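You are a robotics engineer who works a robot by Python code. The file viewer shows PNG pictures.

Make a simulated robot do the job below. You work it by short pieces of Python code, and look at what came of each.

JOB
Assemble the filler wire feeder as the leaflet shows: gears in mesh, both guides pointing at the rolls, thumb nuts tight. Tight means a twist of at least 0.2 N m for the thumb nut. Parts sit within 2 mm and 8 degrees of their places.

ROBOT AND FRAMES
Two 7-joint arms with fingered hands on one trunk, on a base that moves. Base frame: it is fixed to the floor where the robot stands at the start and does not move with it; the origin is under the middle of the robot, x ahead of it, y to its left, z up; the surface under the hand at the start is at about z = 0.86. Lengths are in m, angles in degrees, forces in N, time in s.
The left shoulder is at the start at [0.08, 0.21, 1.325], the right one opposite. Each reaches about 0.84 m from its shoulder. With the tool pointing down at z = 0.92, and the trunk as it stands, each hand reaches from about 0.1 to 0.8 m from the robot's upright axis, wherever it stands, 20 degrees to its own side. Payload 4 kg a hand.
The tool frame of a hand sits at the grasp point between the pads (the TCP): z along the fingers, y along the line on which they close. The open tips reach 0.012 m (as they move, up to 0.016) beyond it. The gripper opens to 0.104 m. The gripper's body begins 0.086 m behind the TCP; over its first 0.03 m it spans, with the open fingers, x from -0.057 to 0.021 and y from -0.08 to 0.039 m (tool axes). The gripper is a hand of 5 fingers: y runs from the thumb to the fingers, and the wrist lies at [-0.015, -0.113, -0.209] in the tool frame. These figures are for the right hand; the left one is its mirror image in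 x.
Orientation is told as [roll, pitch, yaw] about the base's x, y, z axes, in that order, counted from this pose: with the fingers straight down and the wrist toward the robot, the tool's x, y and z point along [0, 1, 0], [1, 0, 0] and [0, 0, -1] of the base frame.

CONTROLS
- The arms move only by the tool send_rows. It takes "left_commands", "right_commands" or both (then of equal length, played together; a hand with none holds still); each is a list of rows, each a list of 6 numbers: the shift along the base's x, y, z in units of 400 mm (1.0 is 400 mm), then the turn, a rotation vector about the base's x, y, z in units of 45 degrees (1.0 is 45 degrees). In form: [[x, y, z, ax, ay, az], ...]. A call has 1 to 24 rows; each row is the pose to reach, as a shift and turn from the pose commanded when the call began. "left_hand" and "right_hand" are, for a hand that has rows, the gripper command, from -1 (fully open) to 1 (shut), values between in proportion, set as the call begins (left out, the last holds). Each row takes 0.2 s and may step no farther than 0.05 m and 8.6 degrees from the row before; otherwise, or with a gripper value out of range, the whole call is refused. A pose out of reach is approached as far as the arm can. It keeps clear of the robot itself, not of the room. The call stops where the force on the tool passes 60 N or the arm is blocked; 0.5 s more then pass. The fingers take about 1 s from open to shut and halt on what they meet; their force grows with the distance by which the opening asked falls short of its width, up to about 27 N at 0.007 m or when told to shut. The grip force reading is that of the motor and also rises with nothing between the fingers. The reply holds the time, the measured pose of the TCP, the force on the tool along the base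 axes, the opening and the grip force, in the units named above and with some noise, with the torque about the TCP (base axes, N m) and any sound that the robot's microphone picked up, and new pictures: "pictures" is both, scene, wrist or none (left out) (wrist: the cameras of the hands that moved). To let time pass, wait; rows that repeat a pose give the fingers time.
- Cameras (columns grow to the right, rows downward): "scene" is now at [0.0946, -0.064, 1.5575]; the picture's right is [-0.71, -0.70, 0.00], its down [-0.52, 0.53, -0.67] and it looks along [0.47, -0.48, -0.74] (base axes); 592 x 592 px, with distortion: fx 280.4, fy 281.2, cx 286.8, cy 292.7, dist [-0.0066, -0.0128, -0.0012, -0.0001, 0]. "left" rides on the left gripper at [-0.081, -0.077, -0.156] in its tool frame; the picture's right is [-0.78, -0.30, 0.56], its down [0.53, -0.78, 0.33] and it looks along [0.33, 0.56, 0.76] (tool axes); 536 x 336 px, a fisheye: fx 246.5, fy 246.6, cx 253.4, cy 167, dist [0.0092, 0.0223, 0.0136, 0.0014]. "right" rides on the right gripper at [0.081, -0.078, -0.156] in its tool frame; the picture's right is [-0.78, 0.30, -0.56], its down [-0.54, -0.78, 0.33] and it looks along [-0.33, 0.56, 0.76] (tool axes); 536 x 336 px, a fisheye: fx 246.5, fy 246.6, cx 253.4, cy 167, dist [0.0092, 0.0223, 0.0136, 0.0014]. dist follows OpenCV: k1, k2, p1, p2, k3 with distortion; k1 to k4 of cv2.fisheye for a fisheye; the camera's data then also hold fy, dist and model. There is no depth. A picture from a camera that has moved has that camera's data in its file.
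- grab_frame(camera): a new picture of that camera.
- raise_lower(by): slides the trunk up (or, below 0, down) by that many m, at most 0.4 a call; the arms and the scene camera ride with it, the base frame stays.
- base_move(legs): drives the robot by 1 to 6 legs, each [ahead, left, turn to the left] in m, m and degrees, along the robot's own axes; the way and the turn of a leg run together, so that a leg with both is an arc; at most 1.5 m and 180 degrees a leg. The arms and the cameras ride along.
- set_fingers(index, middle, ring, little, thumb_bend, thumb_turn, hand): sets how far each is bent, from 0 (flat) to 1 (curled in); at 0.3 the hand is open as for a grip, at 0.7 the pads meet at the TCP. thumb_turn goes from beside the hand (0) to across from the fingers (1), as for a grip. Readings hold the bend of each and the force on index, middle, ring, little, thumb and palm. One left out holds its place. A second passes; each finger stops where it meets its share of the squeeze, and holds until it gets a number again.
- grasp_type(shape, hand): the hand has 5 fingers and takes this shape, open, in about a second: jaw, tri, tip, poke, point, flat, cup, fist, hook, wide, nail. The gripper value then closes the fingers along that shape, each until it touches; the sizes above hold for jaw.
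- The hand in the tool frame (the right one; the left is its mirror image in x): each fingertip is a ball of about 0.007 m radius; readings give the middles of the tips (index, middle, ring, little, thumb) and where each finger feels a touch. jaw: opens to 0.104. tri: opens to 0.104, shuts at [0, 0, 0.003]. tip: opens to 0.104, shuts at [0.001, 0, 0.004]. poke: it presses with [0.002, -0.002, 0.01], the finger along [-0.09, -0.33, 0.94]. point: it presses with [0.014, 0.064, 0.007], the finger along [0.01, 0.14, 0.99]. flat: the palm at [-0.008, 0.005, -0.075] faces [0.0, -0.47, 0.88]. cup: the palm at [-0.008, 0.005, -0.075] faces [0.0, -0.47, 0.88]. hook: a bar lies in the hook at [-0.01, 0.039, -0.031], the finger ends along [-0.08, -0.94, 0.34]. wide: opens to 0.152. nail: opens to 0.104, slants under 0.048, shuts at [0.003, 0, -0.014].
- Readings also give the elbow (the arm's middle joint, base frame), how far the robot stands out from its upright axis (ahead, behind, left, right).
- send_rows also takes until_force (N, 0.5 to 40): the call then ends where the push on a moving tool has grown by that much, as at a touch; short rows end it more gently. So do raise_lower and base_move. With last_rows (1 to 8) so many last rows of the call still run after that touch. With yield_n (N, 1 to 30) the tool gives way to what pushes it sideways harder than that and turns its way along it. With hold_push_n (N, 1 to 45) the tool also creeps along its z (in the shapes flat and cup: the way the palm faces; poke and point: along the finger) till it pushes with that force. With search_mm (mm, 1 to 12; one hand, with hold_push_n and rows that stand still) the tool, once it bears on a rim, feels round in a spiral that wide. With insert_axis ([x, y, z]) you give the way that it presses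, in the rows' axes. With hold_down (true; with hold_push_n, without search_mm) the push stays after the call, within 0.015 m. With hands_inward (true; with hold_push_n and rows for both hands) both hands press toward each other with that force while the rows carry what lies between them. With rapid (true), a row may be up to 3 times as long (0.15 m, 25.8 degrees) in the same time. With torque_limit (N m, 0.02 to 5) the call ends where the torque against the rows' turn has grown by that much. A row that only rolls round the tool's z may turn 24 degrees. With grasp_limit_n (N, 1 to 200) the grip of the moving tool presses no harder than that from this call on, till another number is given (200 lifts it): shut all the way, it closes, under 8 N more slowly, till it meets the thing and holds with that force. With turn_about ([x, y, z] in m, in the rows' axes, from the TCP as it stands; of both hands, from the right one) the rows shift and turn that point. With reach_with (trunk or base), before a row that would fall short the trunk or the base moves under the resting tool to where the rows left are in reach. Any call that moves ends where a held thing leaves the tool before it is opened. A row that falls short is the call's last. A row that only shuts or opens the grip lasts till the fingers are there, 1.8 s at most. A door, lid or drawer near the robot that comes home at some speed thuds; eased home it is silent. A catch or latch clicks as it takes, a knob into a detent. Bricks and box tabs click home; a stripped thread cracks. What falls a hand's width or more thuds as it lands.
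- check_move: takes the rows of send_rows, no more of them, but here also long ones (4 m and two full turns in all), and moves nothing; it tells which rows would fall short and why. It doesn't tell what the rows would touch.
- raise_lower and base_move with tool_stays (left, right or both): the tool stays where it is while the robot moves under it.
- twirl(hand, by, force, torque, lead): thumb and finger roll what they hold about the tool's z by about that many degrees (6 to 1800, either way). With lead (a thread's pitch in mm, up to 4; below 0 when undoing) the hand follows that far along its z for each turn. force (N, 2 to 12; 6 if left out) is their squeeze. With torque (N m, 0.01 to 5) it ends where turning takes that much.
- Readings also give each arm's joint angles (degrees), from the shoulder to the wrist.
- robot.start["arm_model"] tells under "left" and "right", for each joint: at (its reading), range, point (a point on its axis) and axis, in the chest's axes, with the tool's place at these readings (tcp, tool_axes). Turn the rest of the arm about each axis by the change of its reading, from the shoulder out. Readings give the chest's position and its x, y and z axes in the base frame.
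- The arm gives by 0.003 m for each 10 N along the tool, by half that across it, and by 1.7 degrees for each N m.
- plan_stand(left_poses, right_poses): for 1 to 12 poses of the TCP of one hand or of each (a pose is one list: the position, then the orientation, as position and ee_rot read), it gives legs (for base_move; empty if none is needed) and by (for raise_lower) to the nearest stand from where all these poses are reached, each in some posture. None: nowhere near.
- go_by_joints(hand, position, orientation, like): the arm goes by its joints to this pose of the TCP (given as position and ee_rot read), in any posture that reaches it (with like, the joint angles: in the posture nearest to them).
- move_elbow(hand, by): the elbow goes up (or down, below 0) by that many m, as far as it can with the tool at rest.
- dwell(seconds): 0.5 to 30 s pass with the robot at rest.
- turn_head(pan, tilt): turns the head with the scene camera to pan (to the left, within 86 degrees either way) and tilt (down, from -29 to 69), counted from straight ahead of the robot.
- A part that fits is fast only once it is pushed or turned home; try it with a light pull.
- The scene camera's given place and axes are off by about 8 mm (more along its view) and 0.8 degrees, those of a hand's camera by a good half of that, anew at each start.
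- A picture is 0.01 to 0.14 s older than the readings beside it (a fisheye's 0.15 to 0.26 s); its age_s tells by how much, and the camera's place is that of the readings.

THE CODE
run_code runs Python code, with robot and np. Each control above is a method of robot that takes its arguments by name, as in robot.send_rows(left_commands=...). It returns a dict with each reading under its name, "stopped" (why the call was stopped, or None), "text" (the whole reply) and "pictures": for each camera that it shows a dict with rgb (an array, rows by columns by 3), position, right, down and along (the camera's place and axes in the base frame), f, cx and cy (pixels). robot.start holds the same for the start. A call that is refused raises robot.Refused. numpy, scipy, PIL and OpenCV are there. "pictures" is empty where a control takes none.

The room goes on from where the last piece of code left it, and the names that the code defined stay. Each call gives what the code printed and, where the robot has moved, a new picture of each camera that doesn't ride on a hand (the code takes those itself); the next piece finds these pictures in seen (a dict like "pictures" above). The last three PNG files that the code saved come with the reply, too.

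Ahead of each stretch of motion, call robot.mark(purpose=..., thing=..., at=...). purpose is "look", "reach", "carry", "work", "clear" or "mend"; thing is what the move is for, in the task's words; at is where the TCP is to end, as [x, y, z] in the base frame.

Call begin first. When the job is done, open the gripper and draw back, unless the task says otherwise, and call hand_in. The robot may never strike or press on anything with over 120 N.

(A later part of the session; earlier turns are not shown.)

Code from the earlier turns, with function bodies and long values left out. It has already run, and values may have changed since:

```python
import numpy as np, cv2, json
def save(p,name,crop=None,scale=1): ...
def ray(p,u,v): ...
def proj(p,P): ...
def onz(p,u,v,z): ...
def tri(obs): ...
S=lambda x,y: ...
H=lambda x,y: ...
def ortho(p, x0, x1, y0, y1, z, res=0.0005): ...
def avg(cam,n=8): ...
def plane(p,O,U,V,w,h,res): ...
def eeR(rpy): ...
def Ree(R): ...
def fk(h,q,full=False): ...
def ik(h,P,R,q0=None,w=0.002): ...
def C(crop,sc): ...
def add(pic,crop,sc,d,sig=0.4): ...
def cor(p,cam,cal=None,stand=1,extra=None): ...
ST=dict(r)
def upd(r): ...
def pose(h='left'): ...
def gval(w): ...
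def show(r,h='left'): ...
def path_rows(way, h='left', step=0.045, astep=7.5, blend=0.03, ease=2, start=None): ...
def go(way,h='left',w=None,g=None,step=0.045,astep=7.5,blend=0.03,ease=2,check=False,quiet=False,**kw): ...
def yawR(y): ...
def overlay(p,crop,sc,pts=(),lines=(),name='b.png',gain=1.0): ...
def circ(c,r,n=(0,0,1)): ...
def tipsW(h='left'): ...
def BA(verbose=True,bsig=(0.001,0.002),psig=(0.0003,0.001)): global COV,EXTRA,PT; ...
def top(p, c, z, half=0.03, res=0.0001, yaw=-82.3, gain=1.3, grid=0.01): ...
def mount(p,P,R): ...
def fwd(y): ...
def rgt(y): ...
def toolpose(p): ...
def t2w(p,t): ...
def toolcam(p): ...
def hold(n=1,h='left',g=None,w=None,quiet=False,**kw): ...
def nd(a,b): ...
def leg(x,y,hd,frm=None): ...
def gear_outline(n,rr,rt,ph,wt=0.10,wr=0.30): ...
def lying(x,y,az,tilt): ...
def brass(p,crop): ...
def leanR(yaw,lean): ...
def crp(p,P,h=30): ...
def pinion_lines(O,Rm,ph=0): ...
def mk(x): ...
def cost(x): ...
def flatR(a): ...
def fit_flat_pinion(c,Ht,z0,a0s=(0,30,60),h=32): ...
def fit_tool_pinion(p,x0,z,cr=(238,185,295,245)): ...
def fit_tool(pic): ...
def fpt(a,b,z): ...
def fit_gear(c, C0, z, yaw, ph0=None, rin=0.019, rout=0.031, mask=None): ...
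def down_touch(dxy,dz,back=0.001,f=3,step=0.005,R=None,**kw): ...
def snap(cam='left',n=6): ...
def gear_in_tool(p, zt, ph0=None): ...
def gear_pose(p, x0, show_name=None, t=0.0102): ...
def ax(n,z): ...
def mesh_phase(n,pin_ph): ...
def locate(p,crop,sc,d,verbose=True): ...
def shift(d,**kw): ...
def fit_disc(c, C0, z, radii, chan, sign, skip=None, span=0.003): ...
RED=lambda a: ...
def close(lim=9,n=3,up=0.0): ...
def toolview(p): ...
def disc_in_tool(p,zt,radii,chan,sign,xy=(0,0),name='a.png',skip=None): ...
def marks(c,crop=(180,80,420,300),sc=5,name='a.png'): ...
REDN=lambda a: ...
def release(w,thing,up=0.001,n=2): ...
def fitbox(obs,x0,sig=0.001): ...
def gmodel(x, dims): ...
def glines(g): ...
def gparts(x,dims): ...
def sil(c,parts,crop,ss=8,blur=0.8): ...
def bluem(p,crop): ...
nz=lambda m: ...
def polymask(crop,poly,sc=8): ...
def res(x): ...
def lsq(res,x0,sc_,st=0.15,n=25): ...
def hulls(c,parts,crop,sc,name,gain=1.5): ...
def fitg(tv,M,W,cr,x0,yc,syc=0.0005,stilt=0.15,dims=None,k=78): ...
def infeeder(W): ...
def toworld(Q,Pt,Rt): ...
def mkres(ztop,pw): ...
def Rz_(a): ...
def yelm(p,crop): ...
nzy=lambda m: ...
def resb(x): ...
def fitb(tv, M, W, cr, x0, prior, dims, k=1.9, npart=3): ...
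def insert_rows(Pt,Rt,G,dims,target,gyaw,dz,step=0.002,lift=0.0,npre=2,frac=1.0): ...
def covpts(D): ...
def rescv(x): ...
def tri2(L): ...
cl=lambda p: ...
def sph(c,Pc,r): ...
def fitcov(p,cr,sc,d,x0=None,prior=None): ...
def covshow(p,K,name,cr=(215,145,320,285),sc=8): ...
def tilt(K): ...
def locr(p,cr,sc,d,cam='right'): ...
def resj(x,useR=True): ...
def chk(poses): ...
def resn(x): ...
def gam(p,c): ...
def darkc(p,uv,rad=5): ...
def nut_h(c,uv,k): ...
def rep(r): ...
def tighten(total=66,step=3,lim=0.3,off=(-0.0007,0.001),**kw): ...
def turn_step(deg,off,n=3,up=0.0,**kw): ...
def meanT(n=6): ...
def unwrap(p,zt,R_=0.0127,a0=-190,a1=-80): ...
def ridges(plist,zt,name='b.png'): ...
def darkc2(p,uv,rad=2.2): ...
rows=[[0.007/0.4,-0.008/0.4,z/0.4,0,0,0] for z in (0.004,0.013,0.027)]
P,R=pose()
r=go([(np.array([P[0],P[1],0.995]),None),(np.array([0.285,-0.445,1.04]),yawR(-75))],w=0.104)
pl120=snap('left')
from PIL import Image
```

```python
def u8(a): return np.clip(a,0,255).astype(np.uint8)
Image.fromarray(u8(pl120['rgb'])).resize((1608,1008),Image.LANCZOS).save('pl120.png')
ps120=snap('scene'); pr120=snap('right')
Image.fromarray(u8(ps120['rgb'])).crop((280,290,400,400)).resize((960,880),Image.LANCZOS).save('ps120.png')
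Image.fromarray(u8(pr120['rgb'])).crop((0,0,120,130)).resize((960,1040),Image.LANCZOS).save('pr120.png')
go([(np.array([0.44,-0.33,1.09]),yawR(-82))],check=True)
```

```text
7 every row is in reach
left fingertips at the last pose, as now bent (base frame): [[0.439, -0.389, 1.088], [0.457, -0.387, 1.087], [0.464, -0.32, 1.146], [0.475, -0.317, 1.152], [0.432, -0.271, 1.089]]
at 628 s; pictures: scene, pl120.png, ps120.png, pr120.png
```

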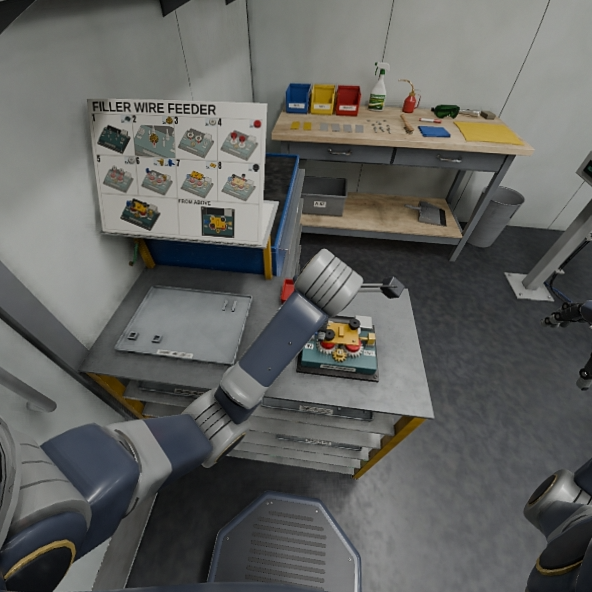

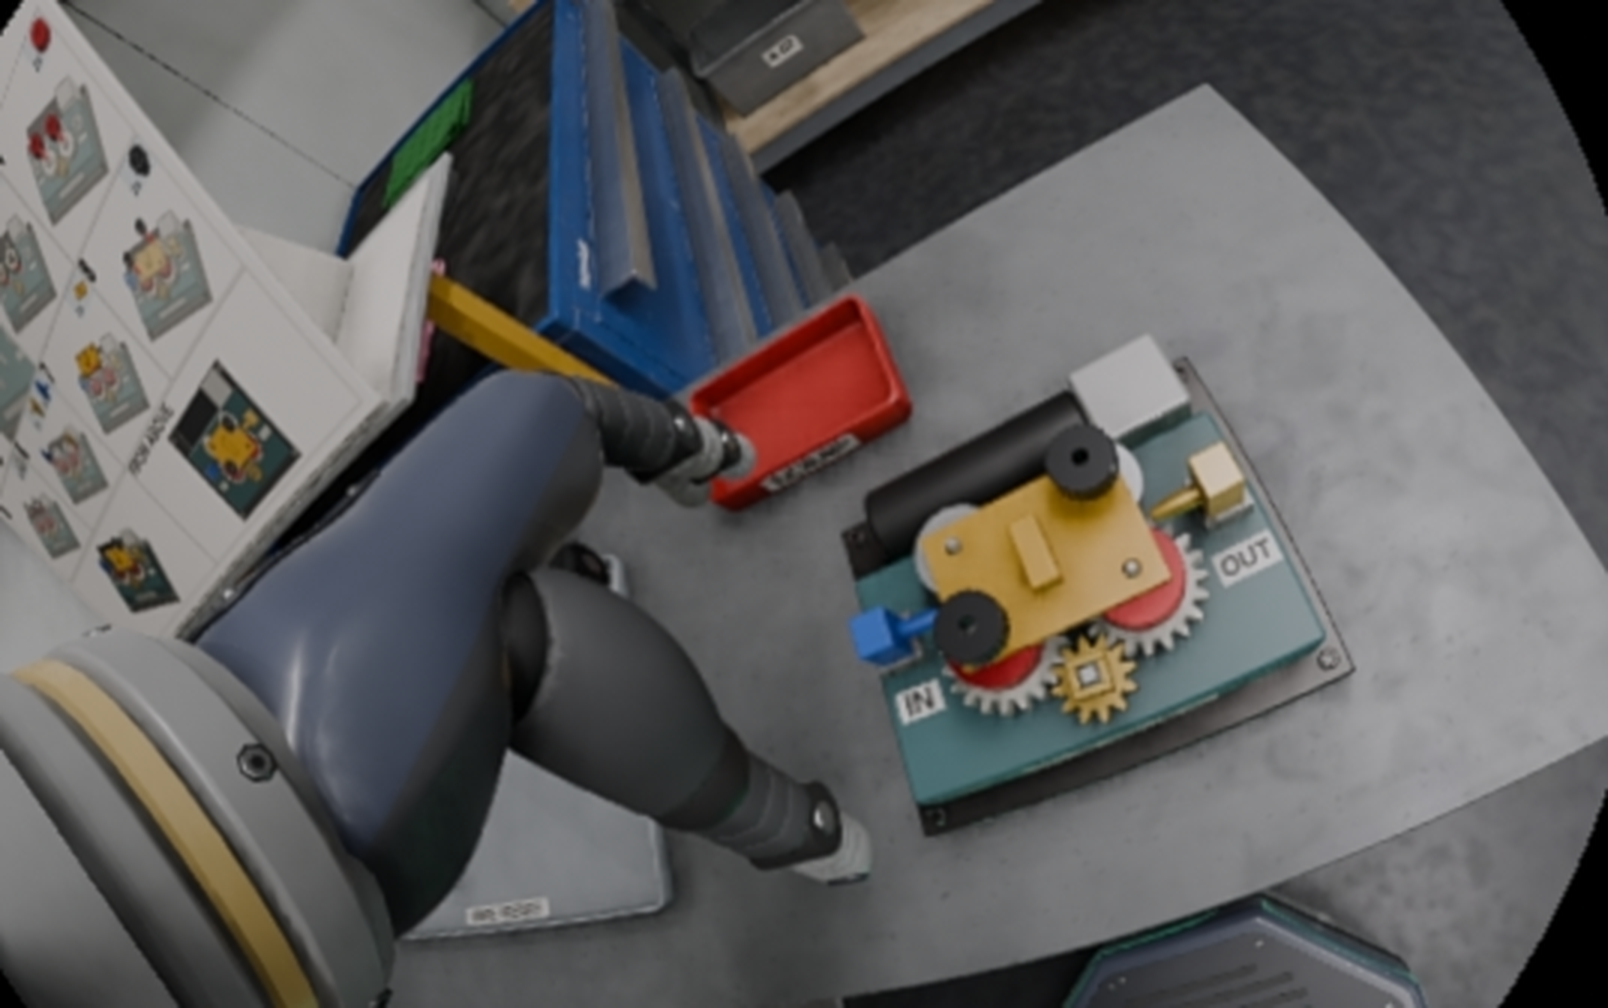

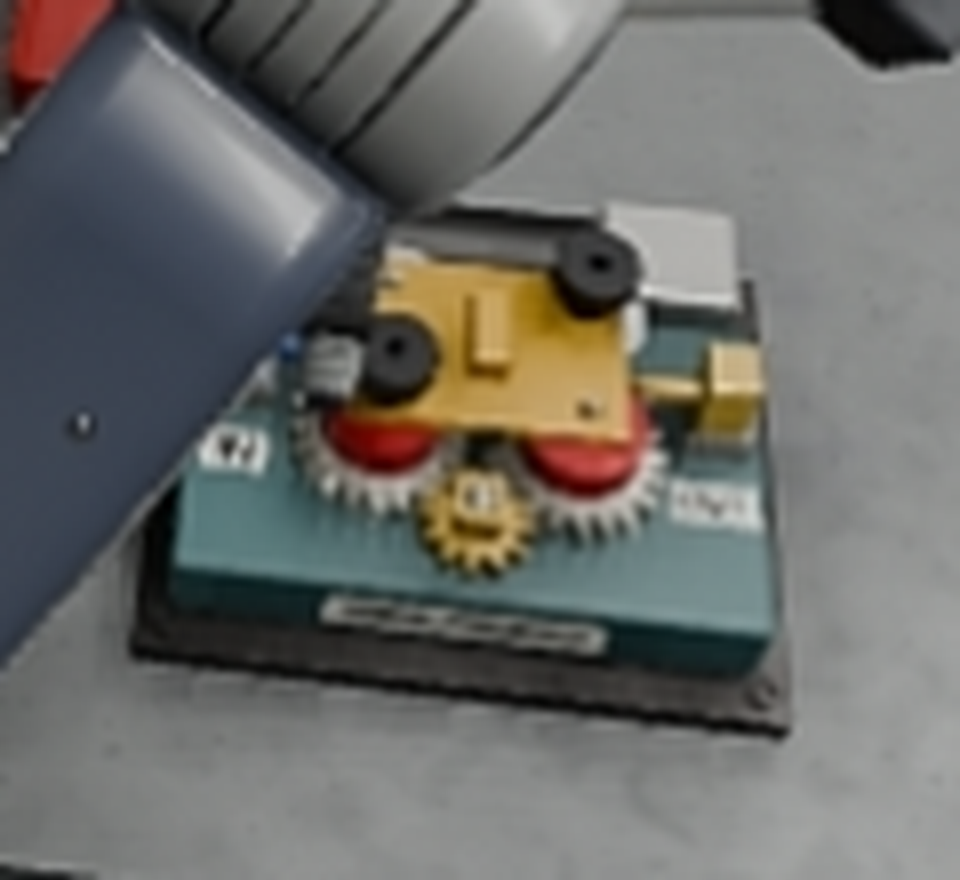

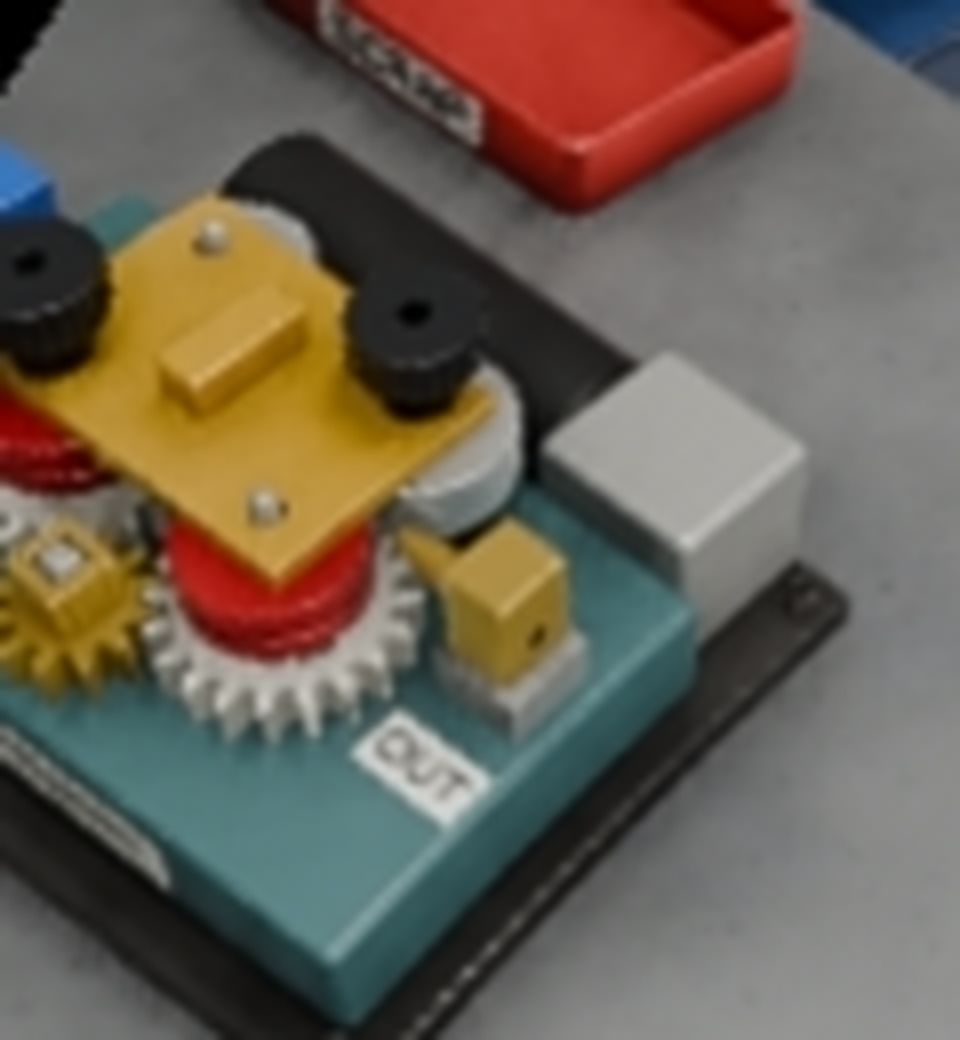

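```python
robot.mark(purpose='clear',thing='filler wire feeder',at=[0.44,-0.33,1.09])
r=go([(np.array([0.44,-0.33,1.09]),yawR(-82))])
upd(robot.dwell(seconds=0.5))
ps121=snap('scene'); pl121=snap('left')
Image.fromarray(u8(ps121['rgb'])).crop((280,290,400,400)).resize((960,880),Image.LANCZOS).save('ps121.png')
Image.fromarray(u8(ps121['rgb'])).crop((85,95,275,250)).resize((1330,1085),Image.LANCZOS).save('leaf121.png')
Image.fromarray(u8(pl121['rgb'])).resize((1608,1008),Image.LANCZOS).save('pl121.png')
```

```text
t 630.3 stop None pos [0.4398, -0.3289, 1.0908] rot [-0.2, 0.2, -81.9] F [-0.1, 0.8, 0.0] T [0.0, 0.04, 0.0] w 0.1032 gf 0.1 ff [0.1, 0.0, 0.1, 0.1, 0.1, 0.1] elbow [0.2939, -0.139, 1.0503]
  >> ["left joints allow a turn about the tool's z of: [90.0, -170.0]"]
at 631 s; pictures: scene, ps121.png, leaf121.png, pl121.png
```

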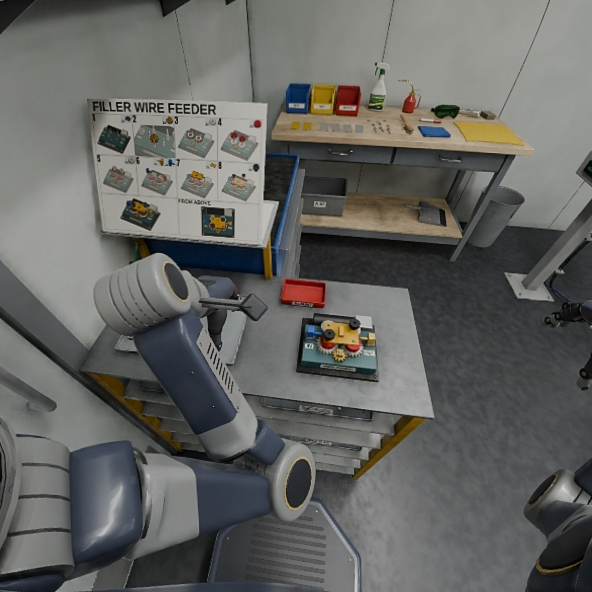

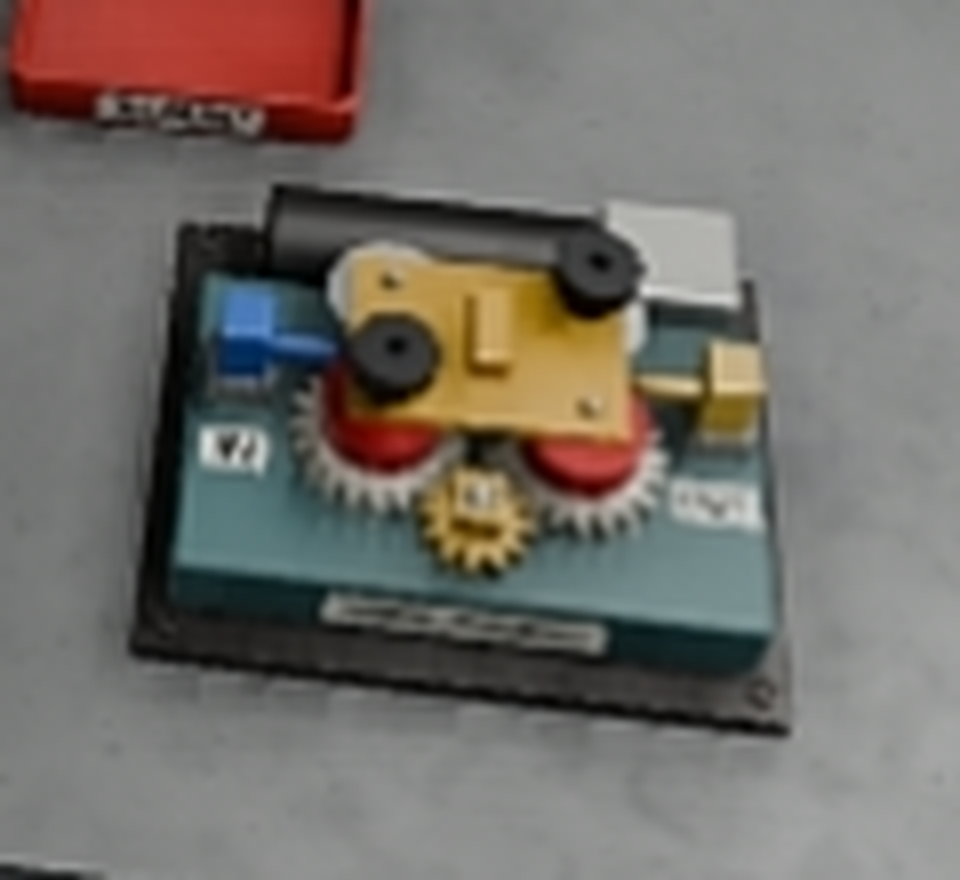

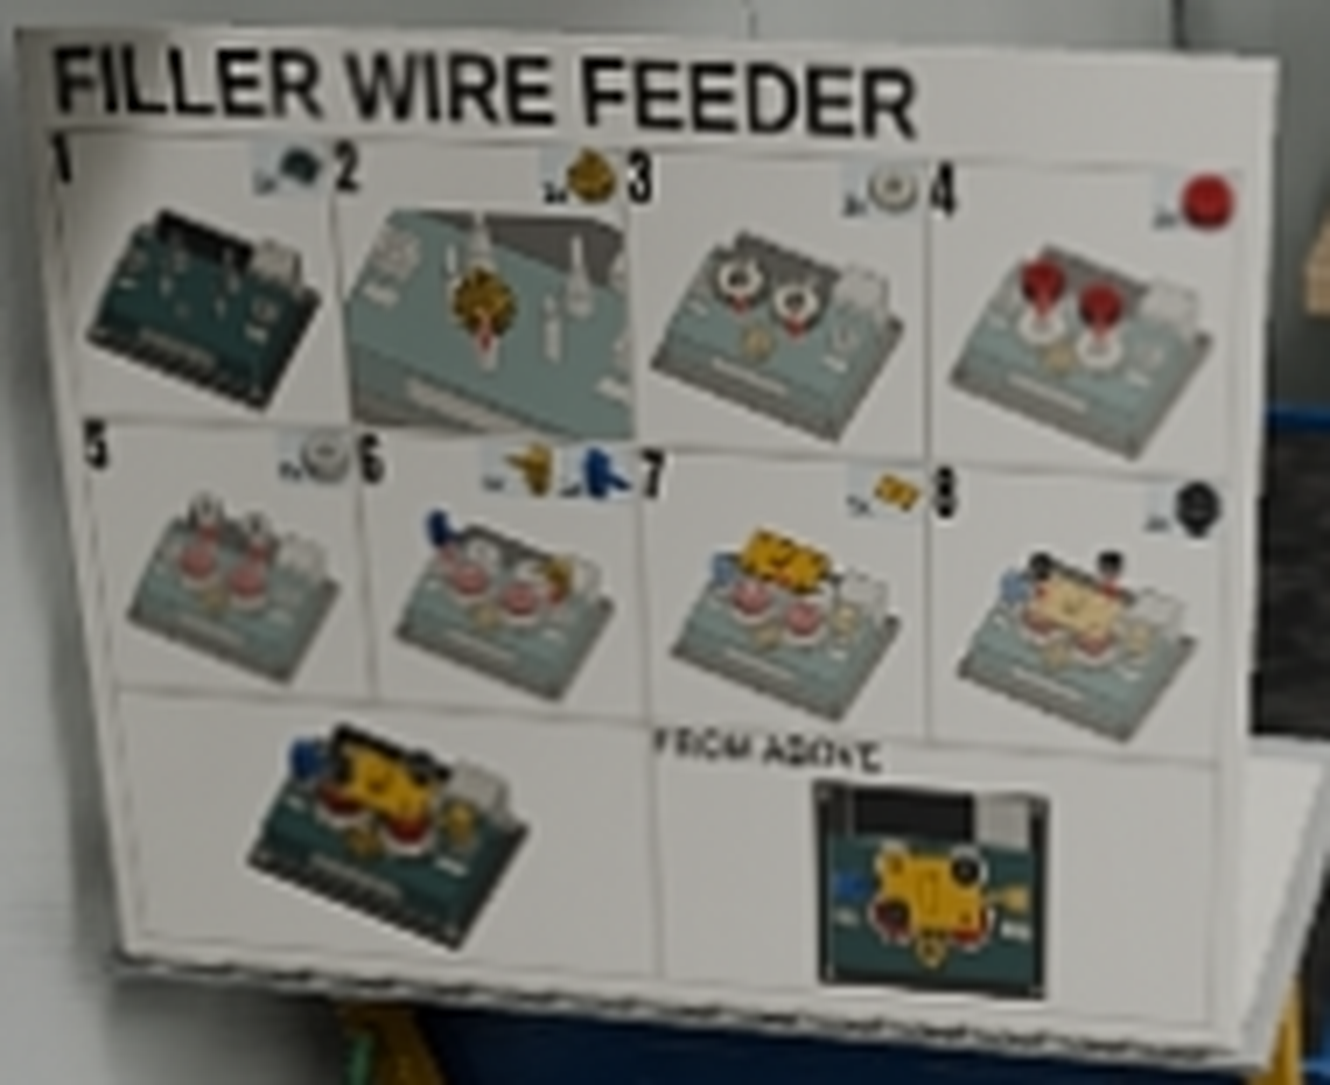

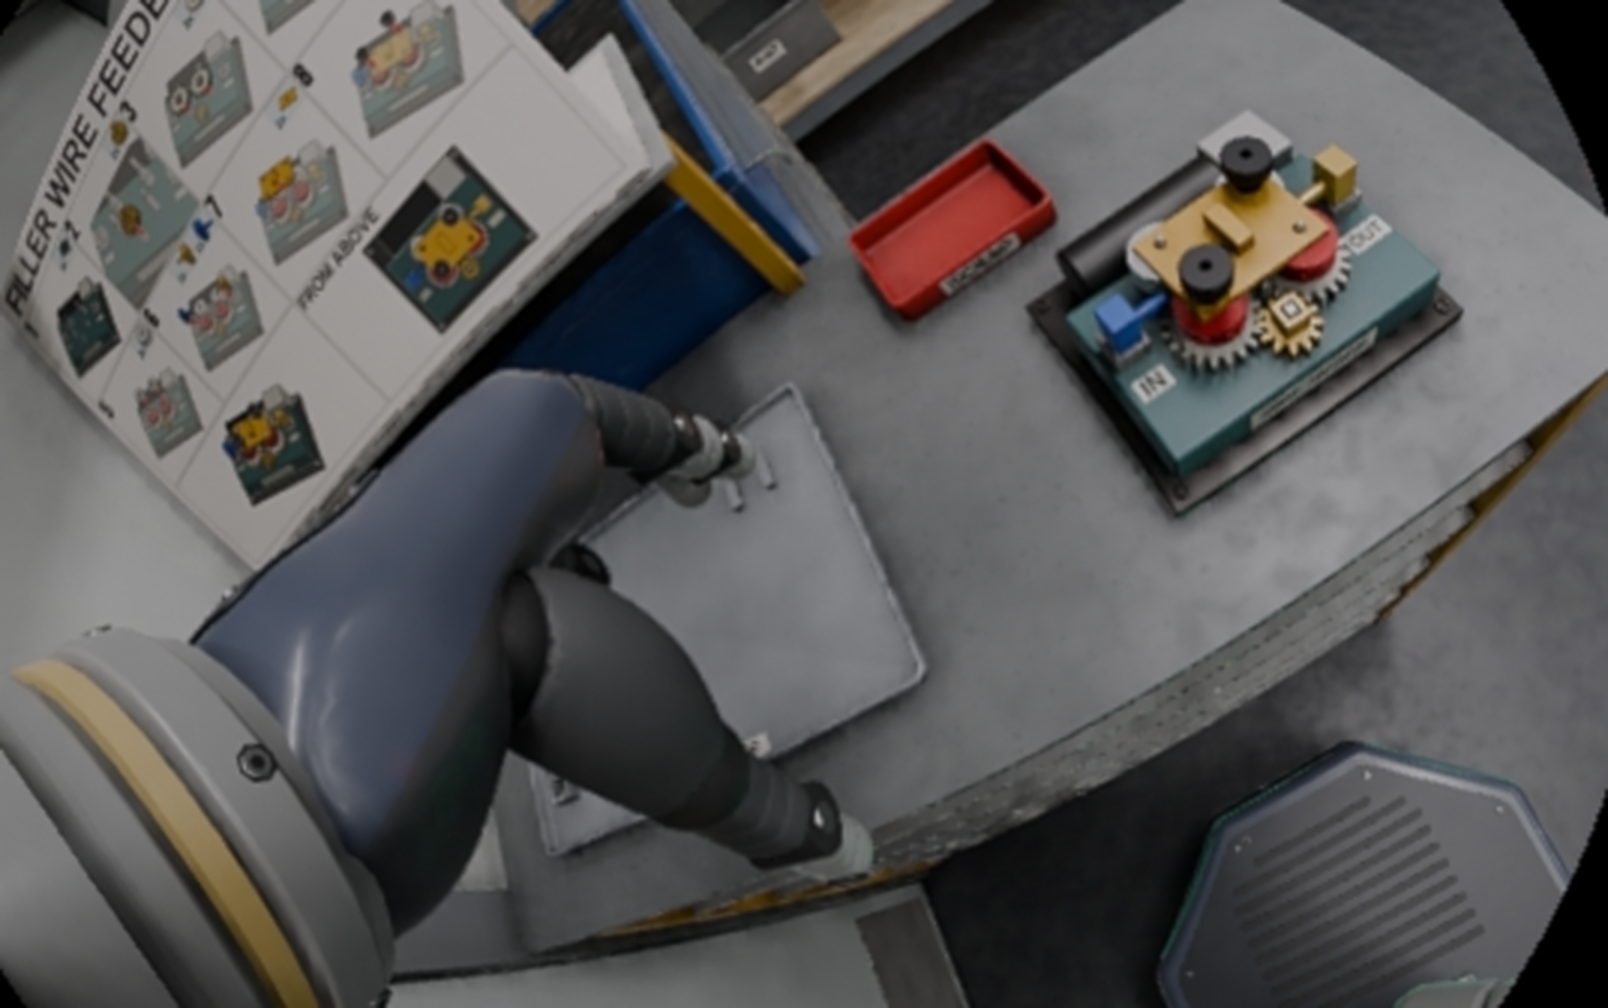

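Request:
hand_in()

```text
Handed in.
```

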